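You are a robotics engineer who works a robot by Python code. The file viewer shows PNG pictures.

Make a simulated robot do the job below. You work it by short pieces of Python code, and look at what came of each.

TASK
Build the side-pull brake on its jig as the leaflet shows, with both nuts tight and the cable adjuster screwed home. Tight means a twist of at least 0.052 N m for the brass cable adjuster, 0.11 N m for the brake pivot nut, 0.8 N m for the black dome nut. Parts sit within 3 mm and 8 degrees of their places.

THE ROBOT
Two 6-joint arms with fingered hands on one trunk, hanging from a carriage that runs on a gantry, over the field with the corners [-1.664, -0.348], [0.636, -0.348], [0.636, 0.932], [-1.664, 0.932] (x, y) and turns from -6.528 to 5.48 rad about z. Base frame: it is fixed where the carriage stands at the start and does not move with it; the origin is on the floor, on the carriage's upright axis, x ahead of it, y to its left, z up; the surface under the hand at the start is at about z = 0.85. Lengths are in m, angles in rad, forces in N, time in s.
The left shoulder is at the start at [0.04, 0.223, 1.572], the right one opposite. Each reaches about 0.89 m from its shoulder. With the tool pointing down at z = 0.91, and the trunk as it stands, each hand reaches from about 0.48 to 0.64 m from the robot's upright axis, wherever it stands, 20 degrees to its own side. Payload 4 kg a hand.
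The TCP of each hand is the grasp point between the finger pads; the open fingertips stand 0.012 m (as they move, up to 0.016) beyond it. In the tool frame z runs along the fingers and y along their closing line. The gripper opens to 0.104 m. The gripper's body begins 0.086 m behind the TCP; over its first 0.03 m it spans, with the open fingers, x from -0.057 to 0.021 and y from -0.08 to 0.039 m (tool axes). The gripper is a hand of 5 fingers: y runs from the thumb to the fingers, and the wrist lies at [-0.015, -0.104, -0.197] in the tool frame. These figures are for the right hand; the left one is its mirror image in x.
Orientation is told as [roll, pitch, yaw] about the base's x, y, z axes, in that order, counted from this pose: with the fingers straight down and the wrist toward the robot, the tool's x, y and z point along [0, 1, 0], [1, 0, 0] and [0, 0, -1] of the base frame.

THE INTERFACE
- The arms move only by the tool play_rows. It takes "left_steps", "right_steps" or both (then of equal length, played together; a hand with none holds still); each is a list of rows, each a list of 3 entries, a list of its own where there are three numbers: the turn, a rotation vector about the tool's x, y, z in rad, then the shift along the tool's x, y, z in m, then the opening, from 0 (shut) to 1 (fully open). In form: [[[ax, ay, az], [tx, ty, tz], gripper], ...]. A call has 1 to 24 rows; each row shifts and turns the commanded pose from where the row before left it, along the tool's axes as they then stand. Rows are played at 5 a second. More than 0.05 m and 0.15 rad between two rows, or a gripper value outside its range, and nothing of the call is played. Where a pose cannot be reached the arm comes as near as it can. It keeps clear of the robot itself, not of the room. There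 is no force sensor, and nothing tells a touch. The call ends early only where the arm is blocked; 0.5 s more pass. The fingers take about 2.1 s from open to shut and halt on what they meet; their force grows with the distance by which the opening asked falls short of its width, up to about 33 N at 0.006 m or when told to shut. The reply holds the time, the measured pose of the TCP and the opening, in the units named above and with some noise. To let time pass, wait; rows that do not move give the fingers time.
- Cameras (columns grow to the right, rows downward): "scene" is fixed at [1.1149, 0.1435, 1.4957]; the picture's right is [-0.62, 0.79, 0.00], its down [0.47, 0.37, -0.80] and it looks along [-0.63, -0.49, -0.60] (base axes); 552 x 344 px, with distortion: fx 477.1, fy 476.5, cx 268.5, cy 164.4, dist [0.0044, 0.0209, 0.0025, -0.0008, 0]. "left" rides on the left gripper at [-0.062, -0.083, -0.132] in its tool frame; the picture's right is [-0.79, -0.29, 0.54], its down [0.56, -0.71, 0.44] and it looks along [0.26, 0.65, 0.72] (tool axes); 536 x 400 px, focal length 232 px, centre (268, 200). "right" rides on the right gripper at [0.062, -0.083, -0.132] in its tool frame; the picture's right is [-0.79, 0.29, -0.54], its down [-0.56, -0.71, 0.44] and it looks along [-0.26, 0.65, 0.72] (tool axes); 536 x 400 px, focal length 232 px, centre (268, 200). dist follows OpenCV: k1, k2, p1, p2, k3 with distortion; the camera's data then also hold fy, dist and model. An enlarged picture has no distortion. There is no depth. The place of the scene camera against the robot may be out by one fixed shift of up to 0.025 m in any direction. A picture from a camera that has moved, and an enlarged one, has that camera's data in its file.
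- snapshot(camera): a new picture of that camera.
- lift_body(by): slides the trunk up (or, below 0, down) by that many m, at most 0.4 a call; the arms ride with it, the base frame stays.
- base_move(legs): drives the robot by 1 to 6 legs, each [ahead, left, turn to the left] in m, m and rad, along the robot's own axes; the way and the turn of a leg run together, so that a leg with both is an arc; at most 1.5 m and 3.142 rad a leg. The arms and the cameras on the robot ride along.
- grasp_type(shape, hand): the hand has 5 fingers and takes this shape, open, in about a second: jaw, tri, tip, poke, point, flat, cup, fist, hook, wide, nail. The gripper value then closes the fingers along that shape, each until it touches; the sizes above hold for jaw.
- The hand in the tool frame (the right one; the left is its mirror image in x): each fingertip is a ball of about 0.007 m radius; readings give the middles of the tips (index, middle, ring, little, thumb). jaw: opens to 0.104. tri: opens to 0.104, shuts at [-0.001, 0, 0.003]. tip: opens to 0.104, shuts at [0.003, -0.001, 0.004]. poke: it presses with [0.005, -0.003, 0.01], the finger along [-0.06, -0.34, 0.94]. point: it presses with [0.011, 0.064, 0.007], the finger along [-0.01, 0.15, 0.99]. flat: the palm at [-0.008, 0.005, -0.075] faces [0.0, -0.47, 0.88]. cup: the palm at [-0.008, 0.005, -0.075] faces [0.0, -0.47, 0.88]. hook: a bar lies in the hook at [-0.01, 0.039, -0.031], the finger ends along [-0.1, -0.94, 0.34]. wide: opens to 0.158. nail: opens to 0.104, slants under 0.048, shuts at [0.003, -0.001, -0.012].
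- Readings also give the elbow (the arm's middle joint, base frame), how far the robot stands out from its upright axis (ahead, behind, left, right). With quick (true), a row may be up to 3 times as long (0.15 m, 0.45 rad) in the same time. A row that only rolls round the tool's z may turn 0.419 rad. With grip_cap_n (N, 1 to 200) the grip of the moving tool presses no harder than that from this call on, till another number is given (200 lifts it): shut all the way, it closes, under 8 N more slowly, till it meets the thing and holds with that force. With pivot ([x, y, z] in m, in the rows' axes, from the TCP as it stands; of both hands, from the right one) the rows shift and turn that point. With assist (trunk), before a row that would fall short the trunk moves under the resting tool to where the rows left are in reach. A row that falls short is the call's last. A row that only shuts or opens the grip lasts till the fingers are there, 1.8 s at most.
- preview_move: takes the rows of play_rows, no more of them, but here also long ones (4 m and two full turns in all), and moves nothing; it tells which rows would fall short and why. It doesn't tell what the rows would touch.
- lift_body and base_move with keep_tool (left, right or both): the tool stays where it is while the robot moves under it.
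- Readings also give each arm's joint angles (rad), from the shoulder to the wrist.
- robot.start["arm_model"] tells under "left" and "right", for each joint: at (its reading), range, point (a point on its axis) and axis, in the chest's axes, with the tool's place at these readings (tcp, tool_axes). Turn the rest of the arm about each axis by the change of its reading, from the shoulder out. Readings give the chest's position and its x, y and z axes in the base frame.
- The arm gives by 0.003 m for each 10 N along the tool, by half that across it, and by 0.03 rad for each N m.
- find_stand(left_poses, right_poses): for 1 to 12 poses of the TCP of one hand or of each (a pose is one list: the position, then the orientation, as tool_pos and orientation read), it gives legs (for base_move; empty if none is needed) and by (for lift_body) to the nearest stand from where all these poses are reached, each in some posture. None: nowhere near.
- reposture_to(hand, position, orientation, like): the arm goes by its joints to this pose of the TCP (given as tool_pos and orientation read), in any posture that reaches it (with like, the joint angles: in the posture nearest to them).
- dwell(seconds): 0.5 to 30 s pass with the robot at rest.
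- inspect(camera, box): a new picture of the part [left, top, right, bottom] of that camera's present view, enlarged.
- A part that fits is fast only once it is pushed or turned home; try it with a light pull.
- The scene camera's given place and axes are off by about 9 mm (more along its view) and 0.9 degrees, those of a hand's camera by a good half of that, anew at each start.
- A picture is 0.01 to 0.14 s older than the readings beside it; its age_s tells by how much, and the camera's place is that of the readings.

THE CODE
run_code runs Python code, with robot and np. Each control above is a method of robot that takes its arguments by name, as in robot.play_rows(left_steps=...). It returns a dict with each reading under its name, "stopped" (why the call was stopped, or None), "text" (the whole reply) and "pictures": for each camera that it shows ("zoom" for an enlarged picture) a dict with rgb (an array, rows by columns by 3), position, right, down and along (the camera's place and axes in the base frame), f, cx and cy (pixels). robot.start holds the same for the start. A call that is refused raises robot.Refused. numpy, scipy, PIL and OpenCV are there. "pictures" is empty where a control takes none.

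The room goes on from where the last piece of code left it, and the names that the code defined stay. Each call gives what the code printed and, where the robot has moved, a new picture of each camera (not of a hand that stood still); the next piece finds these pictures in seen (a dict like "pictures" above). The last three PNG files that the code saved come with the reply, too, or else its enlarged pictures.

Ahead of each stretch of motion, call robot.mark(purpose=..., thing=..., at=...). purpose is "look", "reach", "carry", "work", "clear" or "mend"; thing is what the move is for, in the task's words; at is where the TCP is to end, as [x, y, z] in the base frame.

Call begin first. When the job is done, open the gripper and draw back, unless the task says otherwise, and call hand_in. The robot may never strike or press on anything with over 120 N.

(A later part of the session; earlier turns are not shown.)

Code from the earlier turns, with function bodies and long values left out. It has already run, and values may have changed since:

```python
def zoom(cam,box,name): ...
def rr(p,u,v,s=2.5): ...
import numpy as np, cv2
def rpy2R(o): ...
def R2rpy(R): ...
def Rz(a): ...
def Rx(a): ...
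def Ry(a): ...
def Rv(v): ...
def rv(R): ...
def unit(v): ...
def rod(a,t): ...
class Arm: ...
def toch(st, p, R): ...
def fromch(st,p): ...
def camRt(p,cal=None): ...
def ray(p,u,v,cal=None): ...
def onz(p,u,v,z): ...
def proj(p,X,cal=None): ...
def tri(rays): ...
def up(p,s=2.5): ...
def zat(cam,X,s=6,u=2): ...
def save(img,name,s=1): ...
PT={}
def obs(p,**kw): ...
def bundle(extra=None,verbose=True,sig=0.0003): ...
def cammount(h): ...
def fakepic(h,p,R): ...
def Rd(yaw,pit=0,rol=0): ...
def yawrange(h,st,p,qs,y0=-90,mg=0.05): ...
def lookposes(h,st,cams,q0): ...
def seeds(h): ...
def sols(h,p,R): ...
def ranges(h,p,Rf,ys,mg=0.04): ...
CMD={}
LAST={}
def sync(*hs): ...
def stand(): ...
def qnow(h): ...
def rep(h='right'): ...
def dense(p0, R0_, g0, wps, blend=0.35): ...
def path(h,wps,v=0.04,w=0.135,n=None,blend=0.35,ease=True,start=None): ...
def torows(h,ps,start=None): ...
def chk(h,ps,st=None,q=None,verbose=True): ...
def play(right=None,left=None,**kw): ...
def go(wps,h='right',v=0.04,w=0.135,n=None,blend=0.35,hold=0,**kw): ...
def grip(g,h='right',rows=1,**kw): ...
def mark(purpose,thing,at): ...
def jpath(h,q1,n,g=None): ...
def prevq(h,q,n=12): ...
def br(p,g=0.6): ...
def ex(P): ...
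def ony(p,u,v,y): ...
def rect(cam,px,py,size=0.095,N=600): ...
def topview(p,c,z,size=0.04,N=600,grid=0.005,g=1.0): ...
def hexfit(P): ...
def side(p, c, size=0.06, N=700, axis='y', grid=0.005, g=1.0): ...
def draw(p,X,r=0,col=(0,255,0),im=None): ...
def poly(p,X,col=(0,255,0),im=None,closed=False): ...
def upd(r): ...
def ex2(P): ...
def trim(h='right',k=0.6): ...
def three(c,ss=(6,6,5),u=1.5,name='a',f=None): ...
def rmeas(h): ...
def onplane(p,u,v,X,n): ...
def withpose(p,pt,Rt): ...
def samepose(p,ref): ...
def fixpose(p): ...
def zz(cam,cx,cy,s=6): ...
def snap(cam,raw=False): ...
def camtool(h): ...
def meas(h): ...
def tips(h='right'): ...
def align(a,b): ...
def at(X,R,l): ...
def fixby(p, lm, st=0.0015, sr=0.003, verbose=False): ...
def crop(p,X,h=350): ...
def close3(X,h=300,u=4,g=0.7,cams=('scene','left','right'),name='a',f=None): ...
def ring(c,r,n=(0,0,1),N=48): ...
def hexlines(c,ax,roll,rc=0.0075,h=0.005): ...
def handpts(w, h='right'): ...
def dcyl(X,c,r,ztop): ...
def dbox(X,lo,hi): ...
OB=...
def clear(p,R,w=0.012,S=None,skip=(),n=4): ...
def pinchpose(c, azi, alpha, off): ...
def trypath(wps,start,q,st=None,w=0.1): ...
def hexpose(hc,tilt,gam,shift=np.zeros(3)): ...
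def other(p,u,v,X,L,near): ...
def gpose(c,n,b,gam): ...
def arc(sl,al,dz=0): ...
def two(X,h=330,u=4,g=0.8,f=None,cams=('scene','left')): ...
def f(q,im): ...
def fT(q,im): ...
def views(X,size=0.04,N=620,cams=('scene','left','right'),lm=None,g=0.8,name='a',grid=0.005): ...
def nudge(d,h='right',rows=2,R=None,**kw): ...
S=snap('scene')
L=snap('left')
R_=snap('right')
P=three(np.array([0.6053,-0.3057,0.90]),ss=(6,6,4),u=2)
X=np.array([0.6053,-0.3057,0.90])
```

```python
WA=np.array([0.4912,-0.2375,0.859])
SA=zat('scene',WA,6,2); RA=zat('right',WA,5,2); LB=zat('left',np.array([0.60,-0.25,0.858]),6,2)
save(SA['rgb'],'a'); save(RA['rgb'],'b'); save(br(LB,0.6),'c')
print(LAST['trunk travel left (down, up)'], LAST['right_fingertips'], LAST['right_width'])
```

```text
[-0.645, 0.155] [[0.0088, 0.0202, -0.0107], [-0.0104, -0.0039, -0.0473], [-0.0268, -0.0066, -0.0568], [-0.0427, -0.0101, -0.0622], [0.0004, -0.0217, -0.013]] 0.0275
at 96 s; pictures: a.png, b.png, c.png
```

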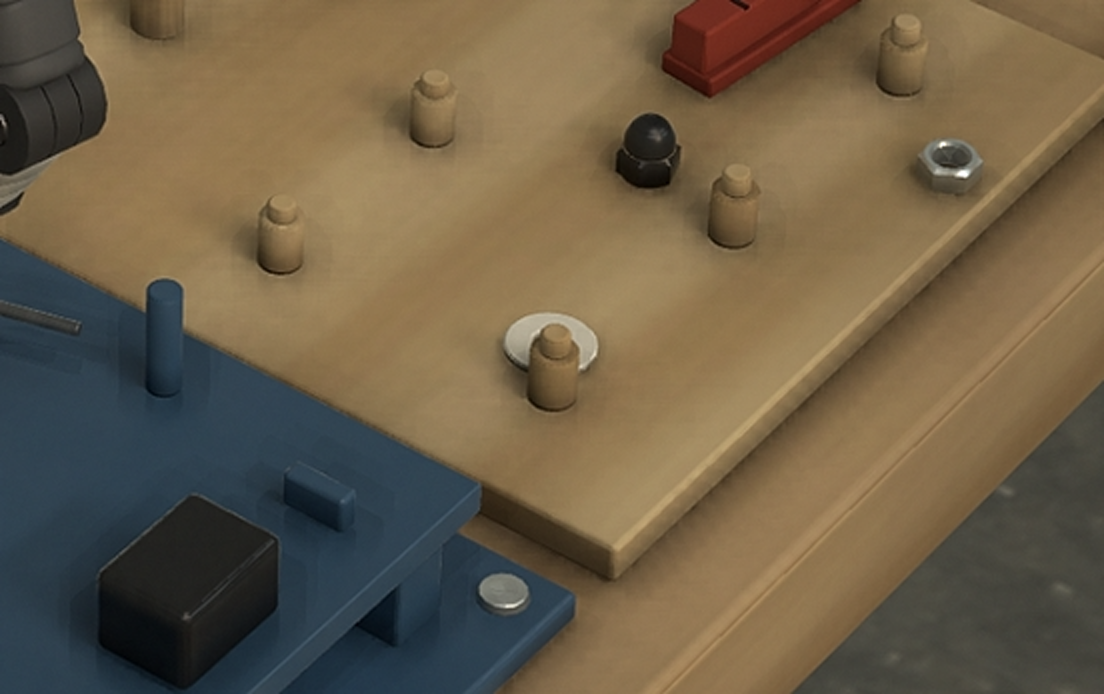

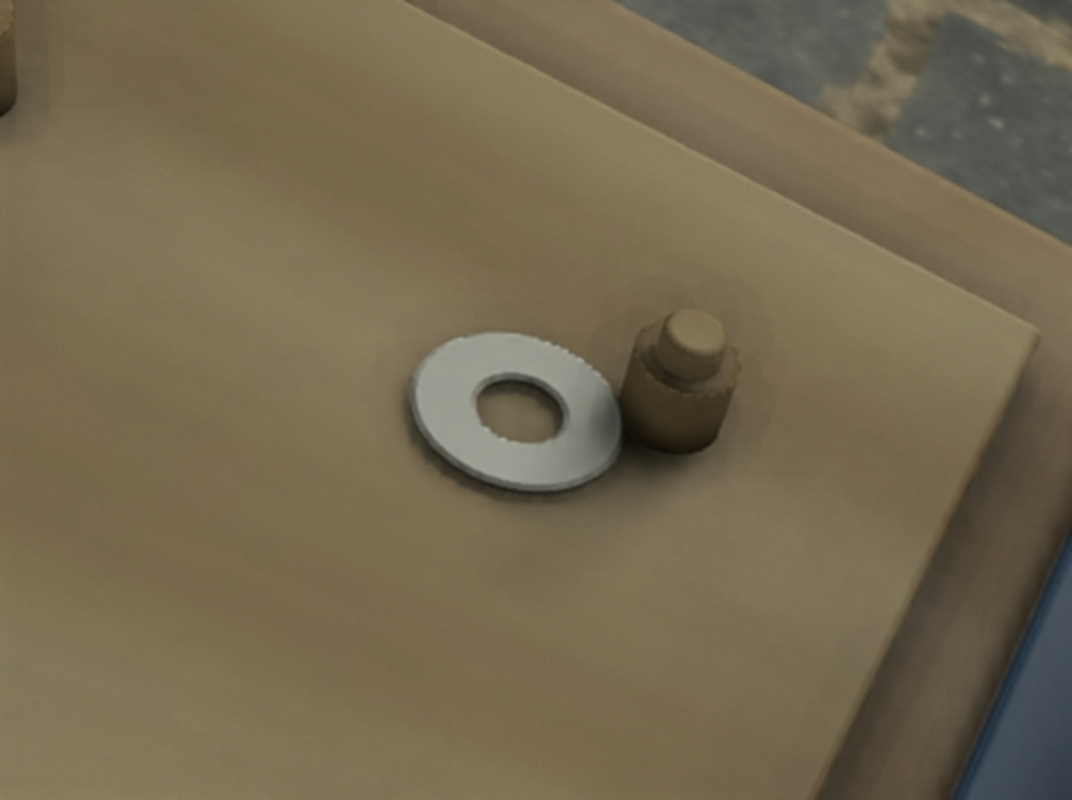

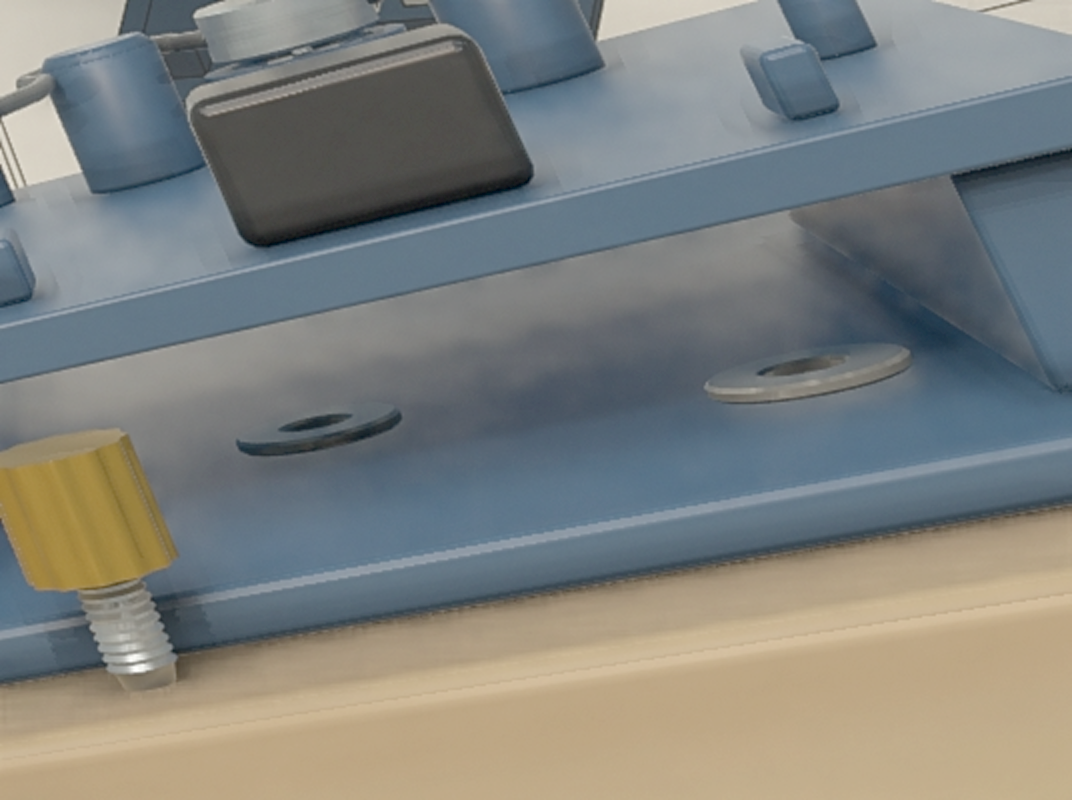

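```python
RF=snap('right')
RAf=fixby(RA,[(694,336,'peg1')],verbose=True)
c=np.array([0.491,-0.2375])
save(np.hstack([topview(SA,c,0.8589,0.04,600),topview(RAf,c,0.8589,0.04,600)]),'a')
print(onz(SA,556,333,0.872), onz(SA,552,397,0.8574))
cc=np.array([0.60,-0.245])
save(topview(LB,cc,0.8585,0.11,900,grid=0.01,g=0.6),'b')
```

```text
fix [ 0.0013 -0.0005 -0.0005  0.0007  0.0011  0.0007] [ 0. -0.]
[ 0.5007 -0.231   0.872 ] [ 0.5001 -0.2314  0.8574]
at 96 s; pictures: a.png, b.png
```

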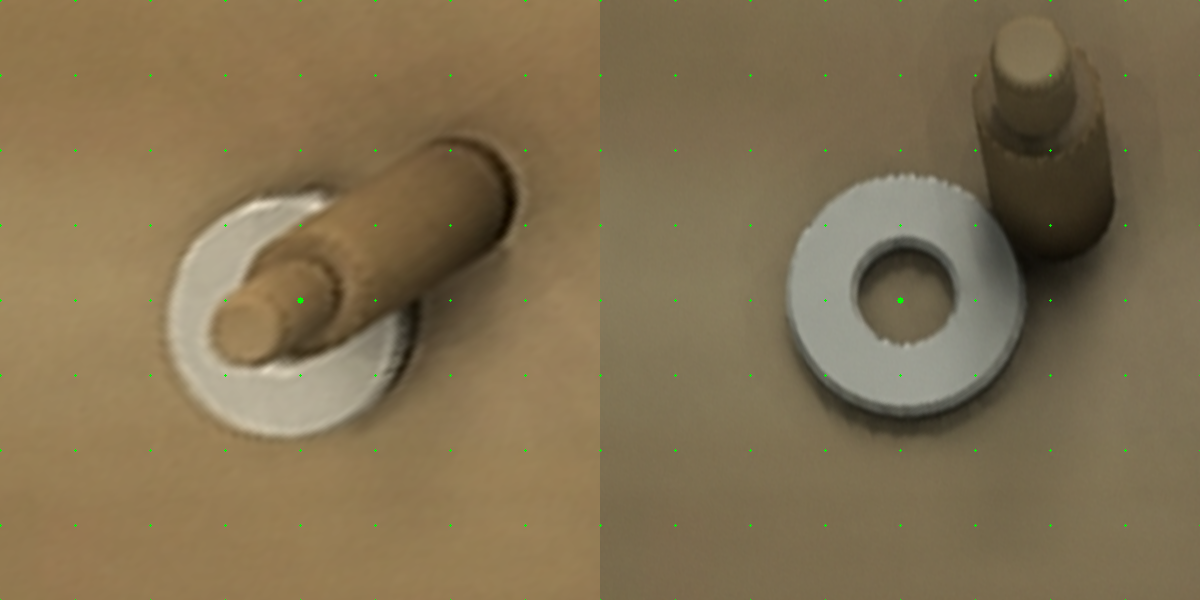

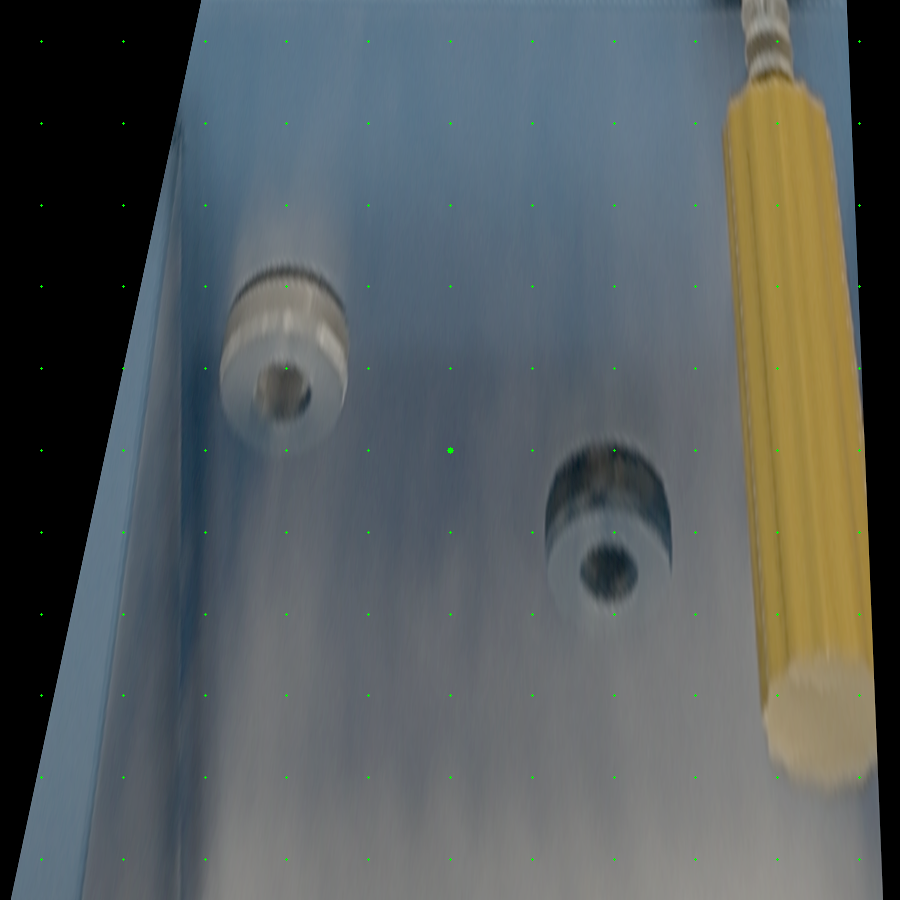

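```python
WA=np.array([0.4906,-0.2380,0.8589])
p,R=meas('right') if True else None
print(p,R)
X=p+R@np.array([-0.015,0,-0.03])
Sh=zat('scene',X,4,2); Lh=zat('left',X,5,2); Rh=zat('right',p+R@np.array([0,0,-0.015]),3,2)
H=handpts(0.0275)
def ov(q,H,p,R,g=0.6):
    im=br(q,g).copy()
    for s in H[:60]: im=draw(q,p+R@s[:3],s[3],im=im)
    return im
save(br(Sh,0.6),'a'); save(br(Lh,0.6),'b'); save(br(Rh,0.6),'c')
```

```text
[ 0.611  -0.3093  0.9381] [[-0.9684  0.2399  0.0682]
 [ 0.237   0.9703 -0.0475]
 [-0.0776 -0.0298 -0.9965]]
at 96 s; pictures: a.png, b.png, c.png
```

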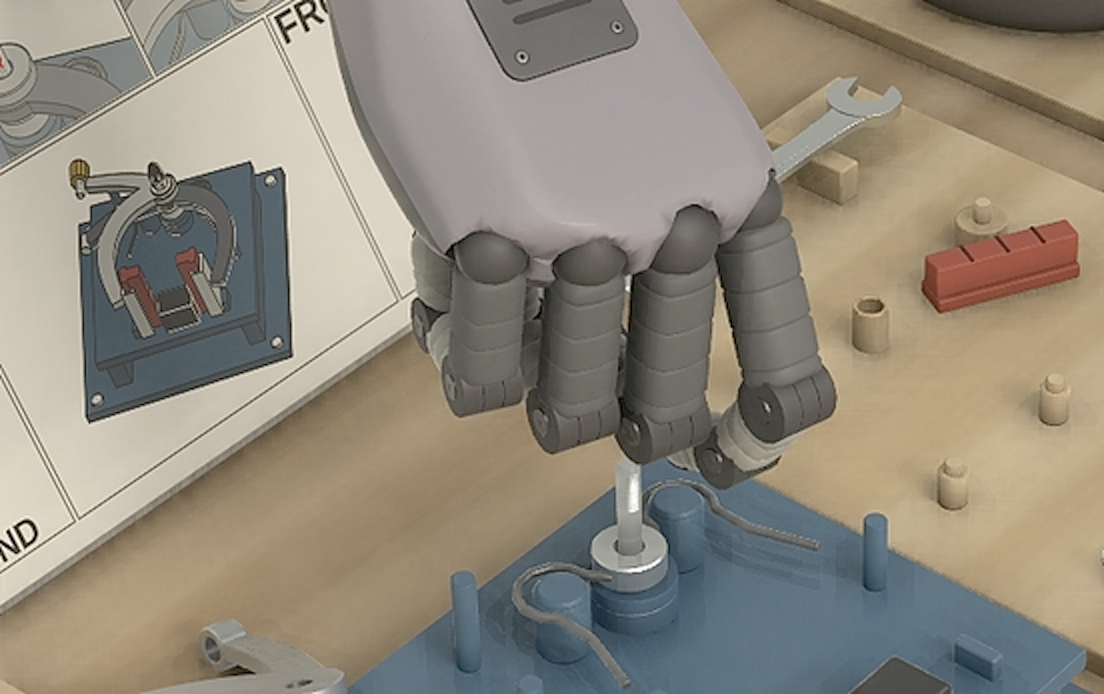

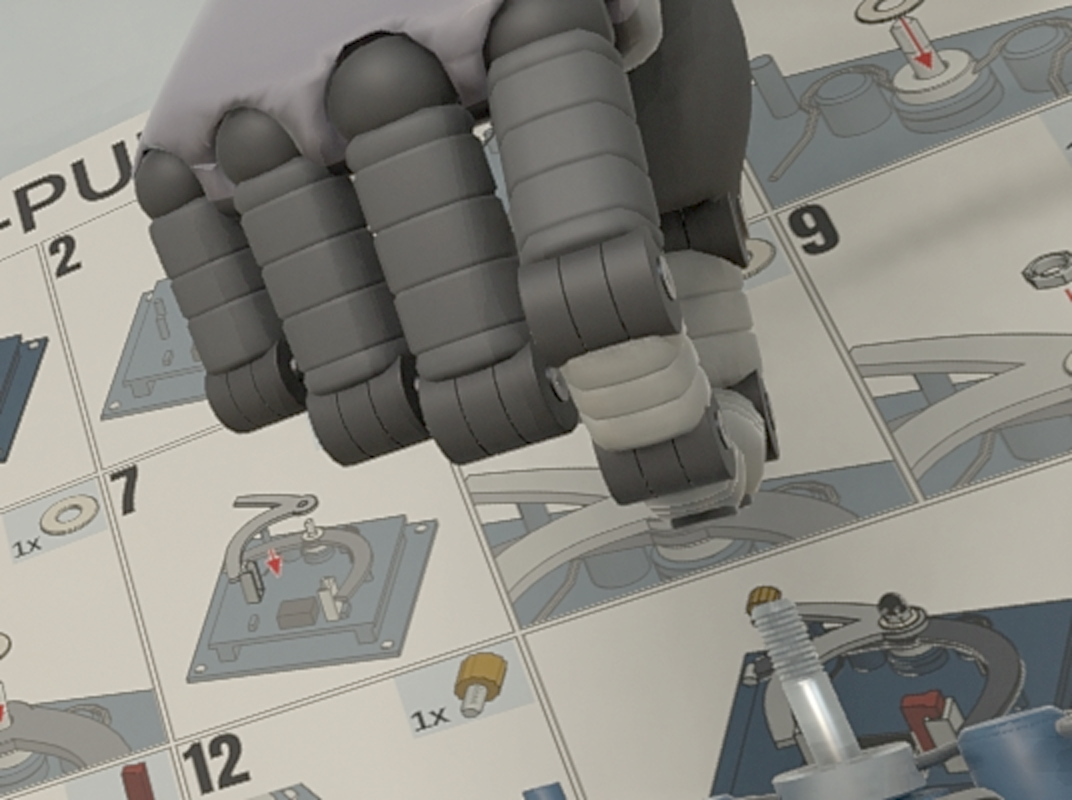

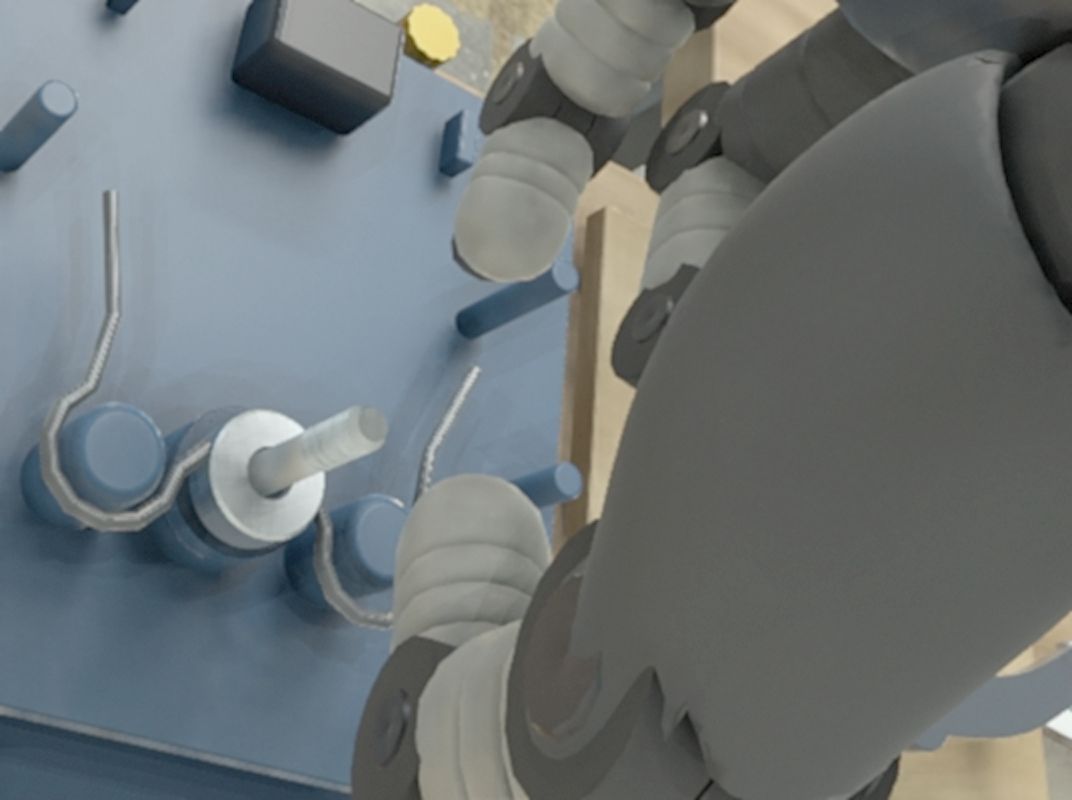

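```python
pp={'mcpL':((495,258),(170,185)),'mcpR':((587,262),(258,152)),'mcpM':((688,243),(390,95)),'mcpI':((750,212),(545,28)),
'pipL':((483,390),(255,385)),'pipR':((573,418),(365,410)),'pipM':((665,427),(495,402)),'pipI':((788,403),(598,300)),'dipI':((737,458),(665,458))}
JN={}
for k,(a,b) in pp.items():
    o=tri([ray(Sh,*a),ray(Lh,*b)]); X=o[0] if isinstance(o,tuple) else o
    JN[k]=R.T@(X-p); print(k,(JN[k]*1000).round(1), o[1] if isinstance(o,tuple) else '')
ti=np.array(LAST['right_fingertips'][0])
print([np.linalg.norm(x)*1000 for x in (JN['pipI']-JN['mcpI'],JN['dipI']-JN['pipI'],ti-JN['dipI'],JN['pipM']-JN['mcpM'])])
M,o=camRt(Lh); d=(p+R@JN['pipI']-o)@M[:,2]; print('mm/px',d/Lh['f']*1000)
M,o=camRt(Sh); d=(p+R@JN['pipI']-o)@M[:,2]; print('mm/px',d/Sh['f']*1000)
```

```text
mcpL [-49.3  25.2 -81.4] [0.0002 0.0002]
mcpR [-31.6  33.5 -79.2] [0.0003 0.0003]
mcpM [ -9.2  38.4 -78.7] [0.0001 0.0001]
mcpI [ 11.   34.6 -78.7] [0.0012 0.0012]
pipL [-48.2  21.5 -45.1] [0.0006 0.0006]
pipR [-30.1  29.6 -35.2] [0.0002 0.0002]
pipM [-10.1  36.7 -29.6] [0.0003 0.0003]
pipI [ 11.   52.5 -38. ] [0.0003 0.0003]
dipI [  9.1  39.1 -14.8] [0.0002 0.0002]
[np.float64(44.47405021190802), np.float64(26.859371365620035), np.float64(19.33233026087618), np.float64(49.08935028859503)]
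mm/px 0.13842814947517554
mm/px 0.2183114558373949
at 96 s; pictures: none, as the robot has not moved
```

```python
print(OB.keys())
def caps(L,h):
    S=[]
    for a,b,ra,rb,n in L:
        for t in np.linspace(0,1,n): S.append(np.r_[np.array(a)+(np.array(b)-np.array(a))*t,ra+(rb-ra)*t])
    S=np.array(S,float)/1000
    if h=='left': S[:,0]*=-1
    return S
CURL=[((-10,34,-83),(-10,34,-30),10,9,6),((-10,34,-30),(-10,5,-31),9,8,4),((-10,5,-31),(-10.4,-4,-47),8,7,3),
      ((-31,29,-83),(-30,27,-35.5),10,9,6),((-30,27,-35.5),(-28,0,-40),9,8,4),((-28,0,-40),(-27,-6.6,-57),8,7,3),
      ((-50,22,-85),(-48,19,-45),9,8,6),((-48,19,-45),(-45,-3,-47),8,7,4)]
BODY=[((-40,0,-100),(-35,-40,-135),18,20,3),((5,0,-100),(0,-40,-135),18,20,3),((-15,-60,-150),(-15,-104,-197),35,50,3),((62,-83,-132),(70,-103,-154),20,22,2)]
def nailpts(w=0.027,h='right'):
    w=w*1000; I=np.array([5.2+w*0.13,6.5+w/2,-10.7]); T=np.array([0.3,-8-w/2,-13])
    D=I+[0.3,17.3,-4.3]; Pp=D+[1.5,12.5,-24]
    T1=T+[0,-19,-6]; T2=T1+[0,-8,-31]
    return caps([(I,D,6.3,7.5,4),(D,Pp,7.5,9,4),(Pp,(11,30,-83),9,10,5),(T,T1,7.5,9,4),(T1,T2,9,12,4),(T2,(5,-35,-100),12,18,4)]+CURL+BODY,h)
def pointpts(h='right'):
    return caps([((11,63,0),(11,60.3,-17.8),7,7.5,5),((11,60.3,-17.8),(11,53.5,-43.5),7.5,8.8,6),((11,53.5,-43.5),(11,30,-83),8.8,10,9),
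      ((5,-5,-21),(12,-22,-30),7.5,9,3),((12,-22,-30),(15,-38,-58),9,12,4),((15,-38,-58),(8,-35,-100),12,18,4)]+CURL+BODY,h)
NC=np.array([0.004,-0.0008,0])
for yaw in (-70,-60,-50,-40):
    R1=Rd(yaw); p1=at(np.r_[WA[:2],0.8515],R1,NC)
    print(yaw,clear(p1,R1,S=nailpts(0.026),n=6),clear(p1,R1,S=nailpts(0.015),n=4))
```

```text
dict_keys(['pinA', 'pinB', 'pinC', 'pinD', 'postL', 'postR', 'boss', 'plate', 'base', 'rails', 'block', 'table', 'boards', 'adj', 'leaflet', 'silver', 'dark', 'bolt'])
-70 [(-1.4, 'boards', 0), (5.9, 'table', 0), (23.0, 'base', 3), (28.1, 'plate', 7), (33.1, 'rails', 7), (39.7, 'pinD', 9)] [(-1.4, 'boards', 0), (5.9, 'table', 0), (26.1, 'base', 3), (31.3, 'plate', 7)]
-60 [(-1.4, 'boards', 0), (5.9, 'table', 0), (17.7, 'base', 3), (20.9, 'plate', 7), (25.9, 'rails', 7), (31.3, 'pinD', 7)] [(-1.4, 'boards', 0), (5.9, 'table', 0), (21.5, 'base', 3), (24.7, 'plate', 7)]
-50 [(-1.4, 'boards', 0), (5.9, 'table', 0), (13.3, 'base', 3), (14.6, 'plate', 7), (19.8, 'rails', 7), (23.6, 'pinD', 7)] [(-1.4, 'boards', 0), (5.9, 'table', 0), (17.5, 'base', 3), (19.0, 'plate', 7)]
-40 [(-1.4, 'boards', 0), (5.9, 'table', 0), (9.6, 'plate', 7), (9.8, 'base', 3), (14.9, 'rails', 7), (17.6, 'pinD', 7)] [(-1.4, 'boards', 0), (5.9, 'table', 0), (14.3, 'base', 3), (14.4, 'plate', 7)]
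at 96 s; pictures: none, as the robot has not moved
```

```python
def vcyl(x,y,r,zt):
    def f(X):
        d=np.hypot(X[:,0]-x,X[:,1]-y)-r; e=X[:,2]-zt
        return np.hypot(np.maximum(d,0),np.maximum(e,0))+np.minimum(np.maximum(d,e),0)
    return f
for k in ('peg1','peg2','peg3','peg4','peg5'): OB[k]=vcyl(PT[k][0]-0.0004,PT[k][1]-0.0002,0.004,0.872)
OB['dome']=vcyl(0.44,-0.252,0.006,0.870); OB['nut']=vcyl(0.409,-0.21,0.006,0.863)
for yaw in (-80,-70,-60,-50,-40):
    R1=Rd(yaw); p1=at(np.r_[WA[:2],0.8515],R1,NC)
    print(yaw,clear(p1,R1,S=nailpts(0.026),skip=('boards','table')),clear(p1,R1,S=nailpts(0.015),skip=('boards','table'),n=2))
R1=Rd(-60); p1=at(np.r_[WA[:2],0.8515],R1,NC)
wps=[(np.array([0.60,-0.30,0.955]),Rd(62),0.26),(np.array([0.53,-0.26,0.94]),Rd(-10),0.25),(p1+[0,0,0.02],R1,0.25)]
ps=path('right',wps); print(len(ps)); print(chk('right',ps)[:3])
print([clear(a,b,S=nailpts(0.026),n=1)[0][:2] for a,b,_ in ps])
```

```text
-80 [(-1.5, 'peg4', 5), (9.7, 'peg1', 13), (11.8, 'peg5', 43), (16.2, 'dome', 46)] [(3.1, 'peg4', 5), (6.2, 'peg1', 13)]
-70 [(4.0, 'peg4', 5), (11.5, 'peg5', 43), (11.7, 'peg1', 13), (18.2, 'dome', 47)] [(6.5, 'peg4', 5), (8.0, 'peg1', 13)]
-60 [(4.4, 'peg4', 30), (12.3, 'peg1', 0), (14.3, 'peg5', 43), (17.7, 'base', 3)] [(4.4, 'peg4', 30), (7.9, 'peg1', 0)]
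-50 [(5.0, 'peg4', 30), (10.3, 'peg1', 0), (13.3, 'base', 3), (13.8, 'peg2', 16)] [(5.0, 'peg4', 30), (6.1, 'peg1', 0)]
-40 [(6.9, 'peg2', 16), (7.9, 'peg4', 43), (8.2, 'peg1', 0), (9.6, 'plate', 7)] [(4.1, 'peg1', 0), (7.5, 'peg2', 16)]
20
right rows 20 maxerr 0.0000 margin 0.21 maxdq 0.19 min|q6| 0.74 qend [-0.56  0.04  1.79 -0.61 -0.91  1.23]
(np.float64(8.213070841222986e-06), np.float64(0.21071627450196612), np.float64(0.1867493946699318))
[(24.6, 'bolt'), (31.8, 'bolt'), (36.6, 'bolt'), (39.1, 'bolt'), (43.1, 'bolt'), (45.6, 'bolt'), (47.8, 'bolt'), (46.6, 'bolt'), (46.9, 'pinD'), (45.2, 'pinD'), (42.8, 'pinD'), (39.3, 'pinD'), (34.2, 'pinD'), (27.1, 'pinD'), (19.3, 'pinD'), (15.9, 'pinD'), (18.8, 'pinD'), (20.4, 'peg1'), (17.1, 'peg1'), (14.9, 'peg1')]
at 96 s; pictures: none, as the robot has not moved
```

```python
R1=Rd(-56); p1=at(np.r_[WA[:2],0.8515],R1,NC)
wps=[(np.array([0.60,-0.30,0.952]),Rd(62),0.26),(np.array([0.52,-0.255,0.93]),Rd(-15),0.26),(p1+[0,0,0.03],Rd(-54),0.26),(p1+[0,0,0.008],R1,0.26)]
ps=path('right',wps); print(len(ps), min(clear(a,b,S=nailpts(0.026),n=1)[0][:2] for a,b,_ in ps))
mark('reach','washer',p1)
r=go(wps,hold=1)
print(meas('right'), p1)
P=three(np.r_[WA[:2],0.865],ss=(6,6,4),u=2)
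```

```text
19 (6.6, 'boards')
right t=99.7 pos [ 0.4868 -0.2417  0.8577] rpy [  0.2   0.1 -55.8] w 0.0275 err mm [-0.9 -0.8 -1.8] deg [ 0.2  -0.14  0.22] q [-0.56  0.05  1.74 -0.6  -0.83  1.2 ] zc 1.4721
(array([ 0.4868, -0.2417,  0.8577]), array([[ 0.8269,  0.5624,  0.0024],
       [ 0.5624, -0.8269,  0.0035],
       [ 0.0039, -0.0016, -1.    ]])) [ 0.4877 -0.2409  0.8515]
at 100 s; pictures: scene, right, a.png, b.png, c.png
```

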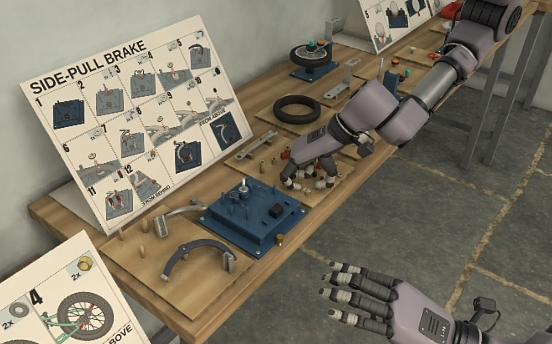

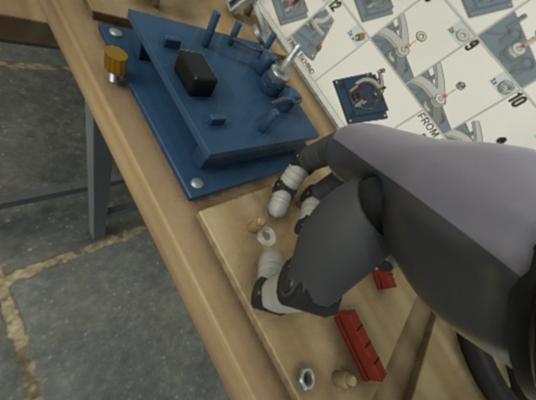

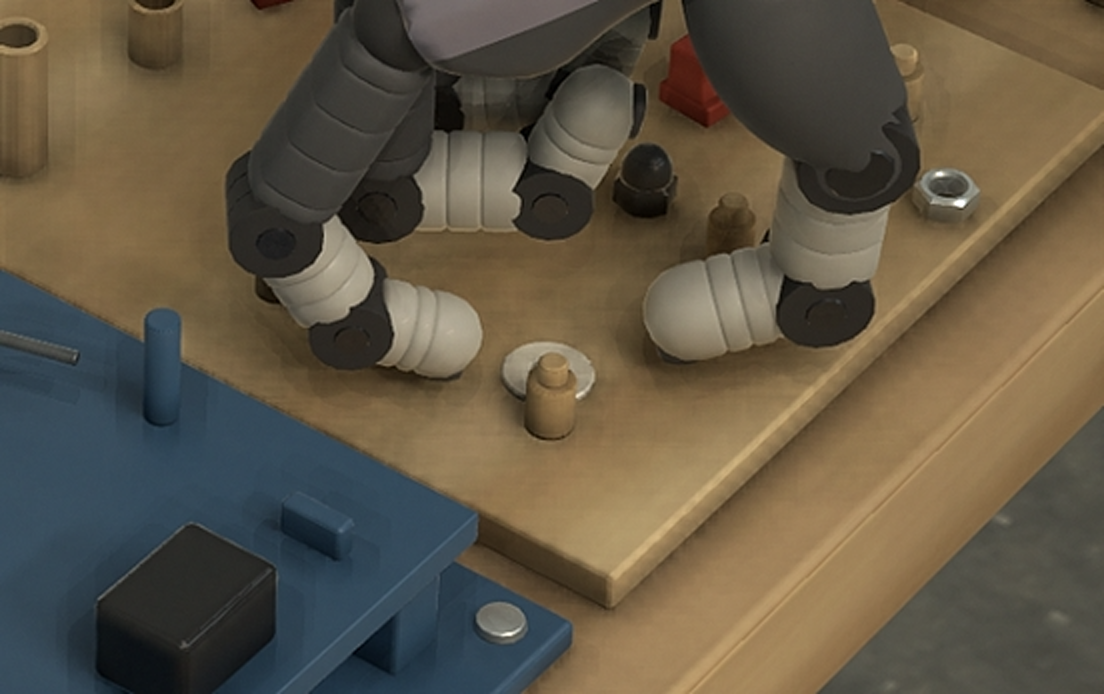

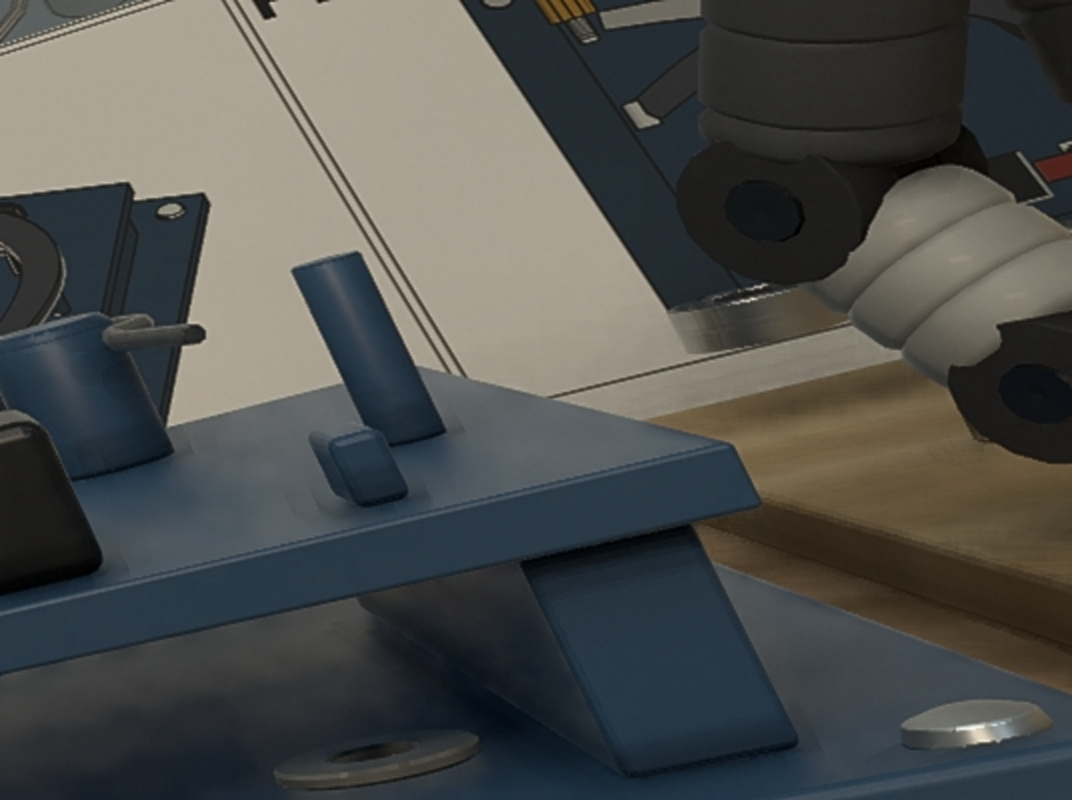

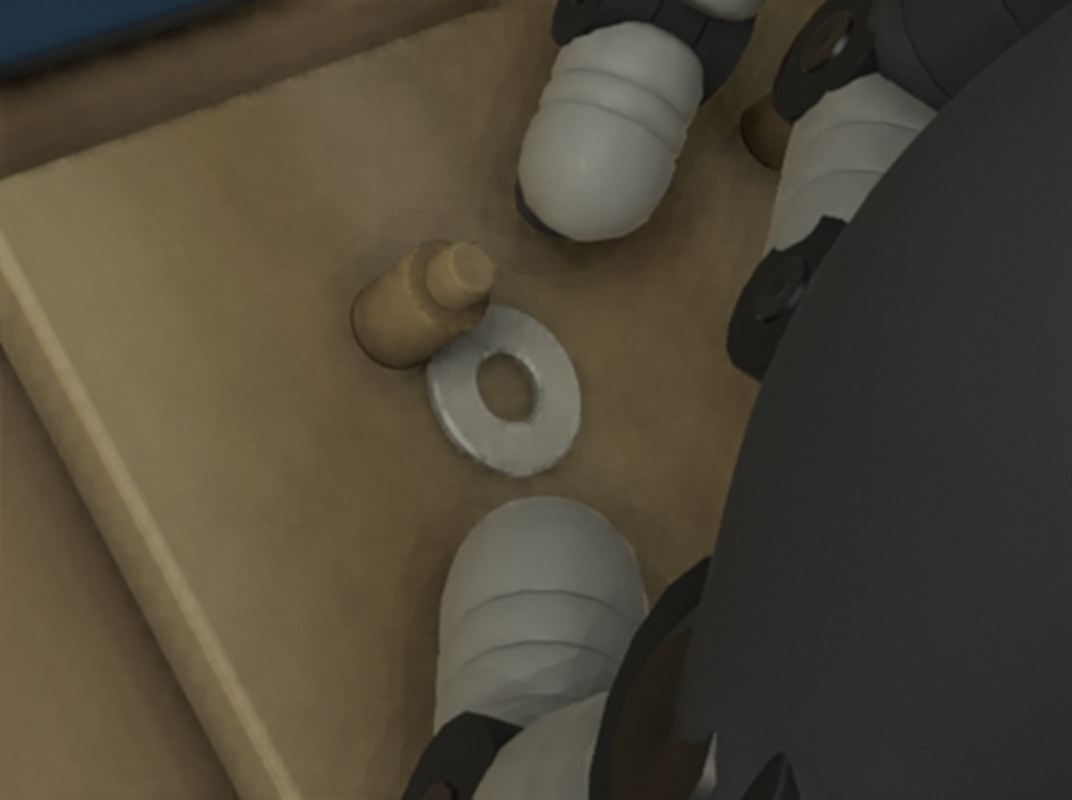

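```python
Sx,Lx,Rx_=P
PT['washA']=np.r_[onz(Sx,549,371,0.8589)]; PT['peg1s']=onz(Sx,553,362,0.872); print(PT['washA'],PT['peg1s'])
Rf=fixby(Rx_,[(507,387,'washA'),(468,268,'peg1s')],verbose=True)
ti_,e1=tri([ray(Sx,444,336),ray(Rf,591,168)]); tt_,e2=tri([ray(Sx,688,315),ray(Rf,541,598)])
print(ti_,e1,tt_,e2)
p,R=meas('right'); print('tool',R.T@(ti_-p),R.T@(tt_-p), LAST['right_fingertips'])
u_=unit((ti_-tt_)*[1,1,0]); n_=np.array([-u_[1],u_[0],0]); m_=(ti_+tt_)/2
print('washer rel mid: along,across',(PT['washA']-m_)@u_*1000,(PT['washA']-m_)@n_*1000, u_,n_)
```

```text
[ 0.4897 -0.2387  0.8589] [ 0.5007 -0.2312  0.872 ]
fix [ 0.001   0.0018 -0.0014 -0.0024  0.0015 -0.0002] [ 0.1  0.6 -0.1 -0.5]
[ 0.5037 -0.2513  0.8695] [0.0003 0.0003] [ 0.4745 -0.2217  0.8705] [0.0003 0.0003]
tool [ 0.0086  0.0175 -0.0118] [ 0.0011 -0.0234 -0.0127] [[0.0088, 0.0202, -0.0107], [-0.0104, -0.0039, -0.0473], [-0.0268, -0.0066, -0.0568], [-0.0427, -0.0101, -0.0622], [0.0004, -0.0217, -0.013]]
washer rel mid: along,across 1.986421146276257 -1.1201866071412188 [ 0.7034 -0.7108 -0.    ] [0.7108 0.7034 0.    ]
at 100 s; pictures: none, as the robot has not moved
```

```python
p,R=CMD['right']
q=p+np.array([0.0007,-0.0018,-0.0066])
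r=play(right=[(p+[0.0007,-0.0018,-0.003],R,0.26),(q,R,0.26),(q,R,0.26)])
r=grip(0,grip_cap_n=5)
print(LAST['right_width'],LAST['right_fingertips'])
P=[zat('scene',np.r_[WA[:2],0.865],6,2),zat('right',np.r_[WA[:2],0.865],4,2)]
save(P[0]['rgb'],'a'); save(P[1]['rgb'],'b')
```

```text
right t=100.4 pos [ 0.4877 -0.244   0.8525] rpy [  0.2   0.  -55.7] w 0.0278 err mm [-0.7 -1.3 -0.4] deg [ 0.15 -0.15  0.34] q [-0.55  0.06  1.72 -0.6  -0.82  1.21] zc 1.4722
right t=101.1 pos [ 0.4874 -0.2437  0.8522] rpy [  0.2   0.1 -55.7] w 0.0193 err mm [-1.1 -1.  -0.7] deg [ 0.22 -0.09  0.32] q [-0.55  0.06  1.72 -0.6  -0.82  1.21] zc 1.4721
0.0193 [[0.0068, 0.0124, -0.0122], [-0.0104, -0.0039, -0.0473], [-0.0268, -0.0066, -0.0568], [-0.0427, -0.0101, -0.0622], [0.0015, -0.0169, -0.0133]]
at 101 s; pictures: scene, right, a.png, b.png
```

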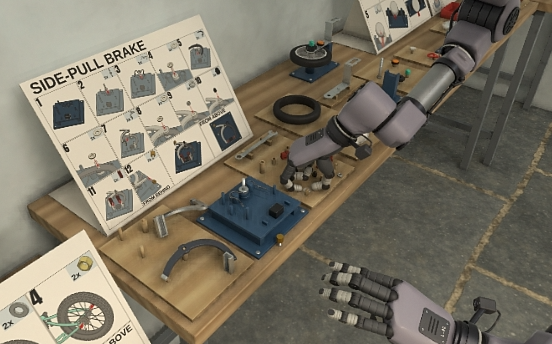

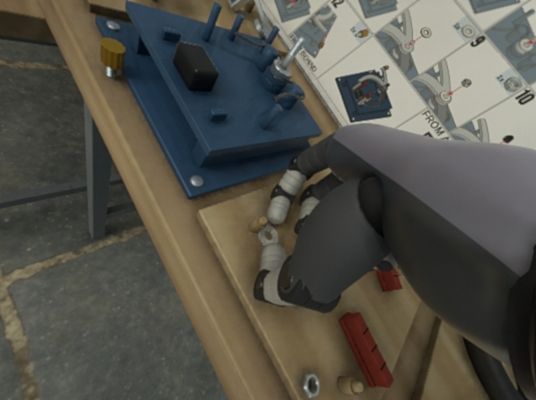

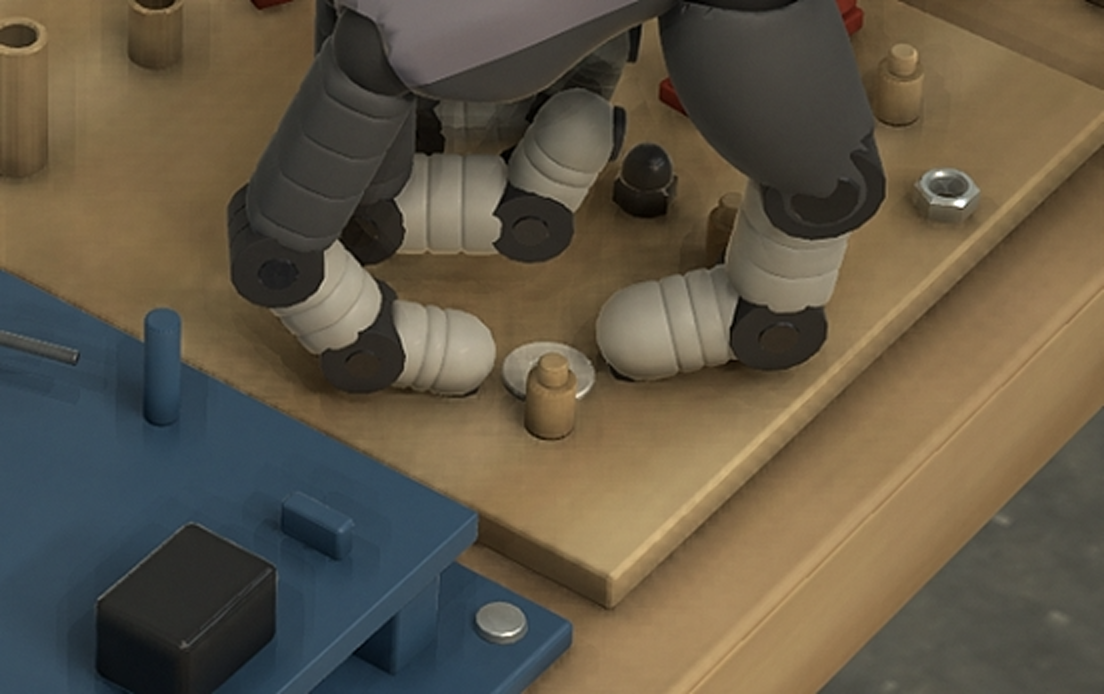

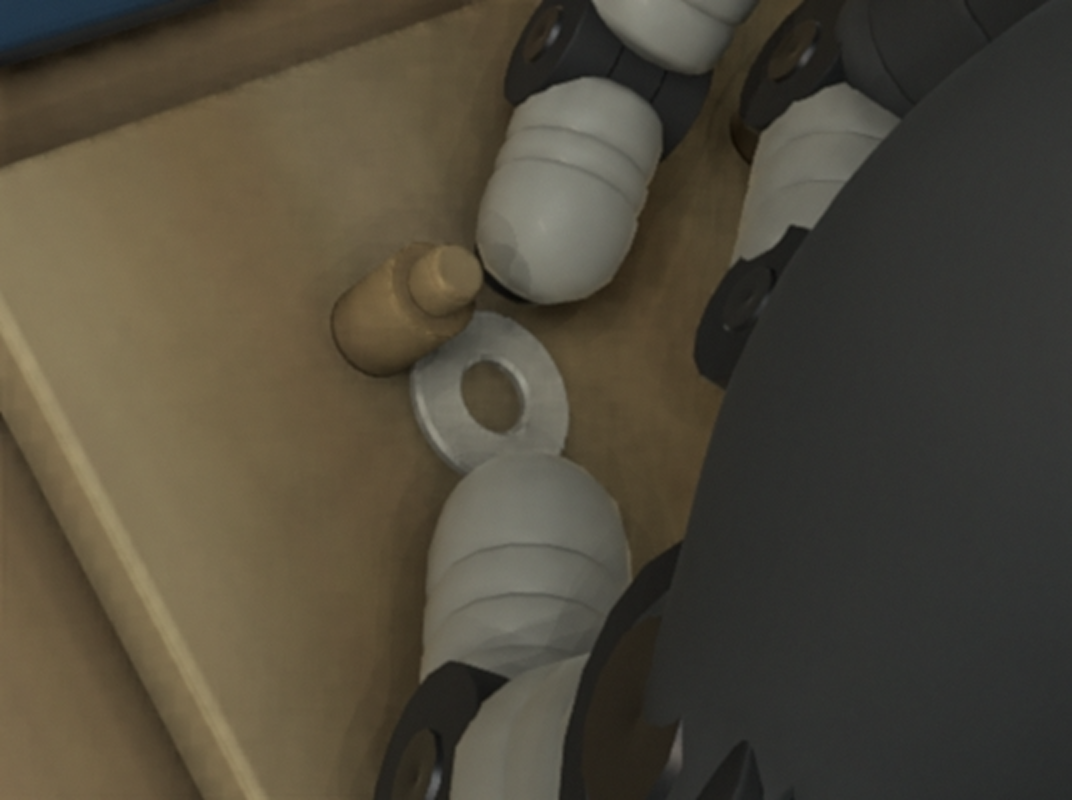

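```python
r=robot.snapshot(camera='right'); print({k:v for k,v in r.items() if k.startswith('right') or k=='time_s'})
P=[zat('scene',np.r_[WA[:2],0.865],6,2),zat('right',np.r_[WA[:2],0.865],6,2)]
save(crop(P[0],np.r_[WA[:2],0.862],180)['rgb'],'a',3); save(P[1]['rgb'],'b')
```

```text
{}
at 101 s; pictures: a.png, b.png
```

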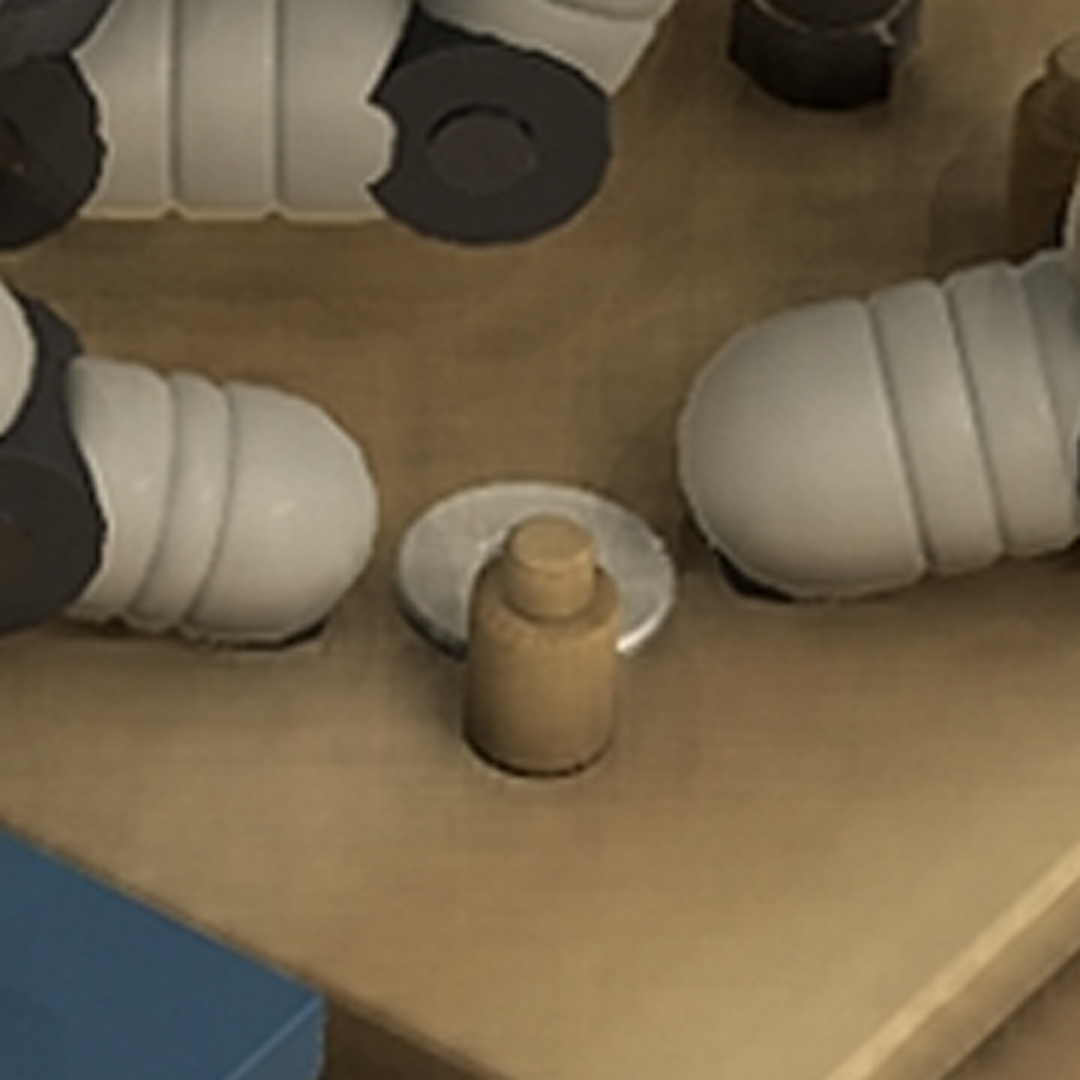

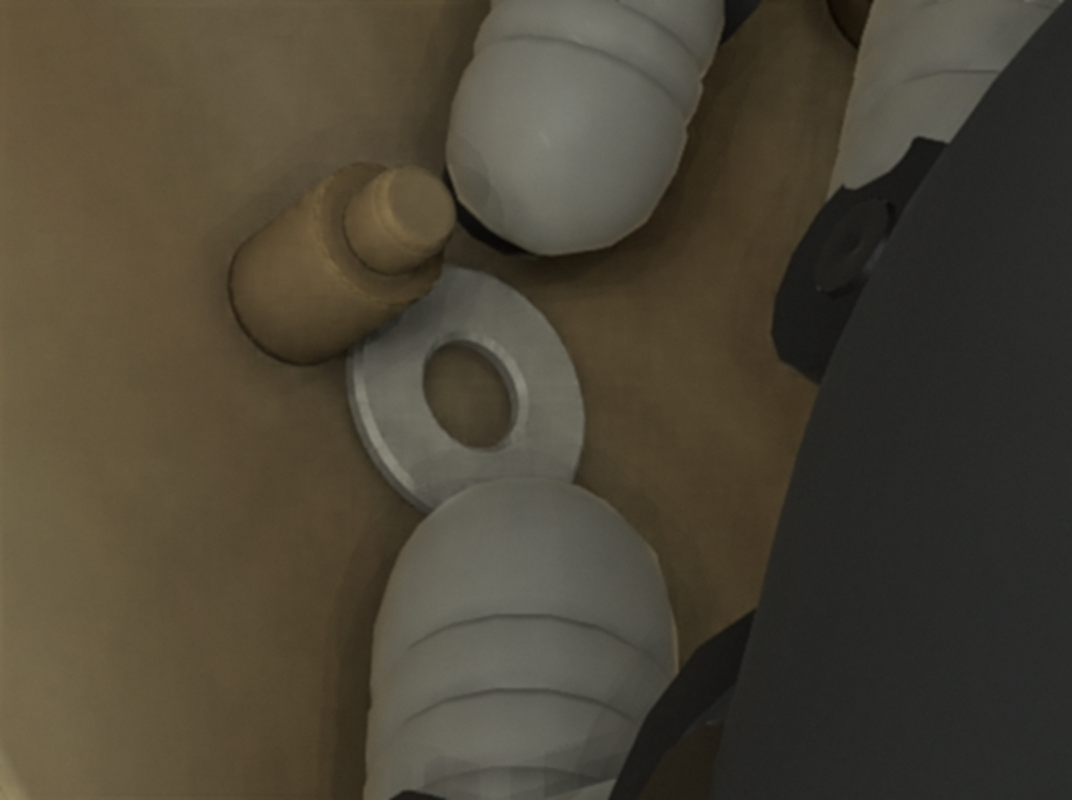

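```python
r=grip(0,rows=4)
print(LAST['right_width'],LAST['right_fingertips'])
P=[zat('scene',np.r_[WA[:2],0.865],6,2),zat('right',np.r_[WA[:2],0.865],6,2)]
save(crop(P[0],np.r_[WA[:2],0.862],180)['rgb'],'a',3); save(P[1]['rgb'],'b')
```

```text
right t=102.4 pos [ 0.4875 -0.2436  0.8528] rpy [  0.2   0.1 -55.7] w 0.0084 err mm [-1.  -0.9 -0.1] deg [ 0.24 -0.09  0.31] q [-0.55  0.06  1.72 -0.6  -0.82  1.21] zc 1.4721
0.0084 [[0.0074, 0.009, -0.0115], [-0.0109, -0.0042, -0.0542], [-0.0256, -0.0072, -0.0614], [-0.0421, -0.0103, -0.0669], [0.0013, -0.0153, -0.0131]]
at 102 s; pictures: scene, right, a.png, b.png
```

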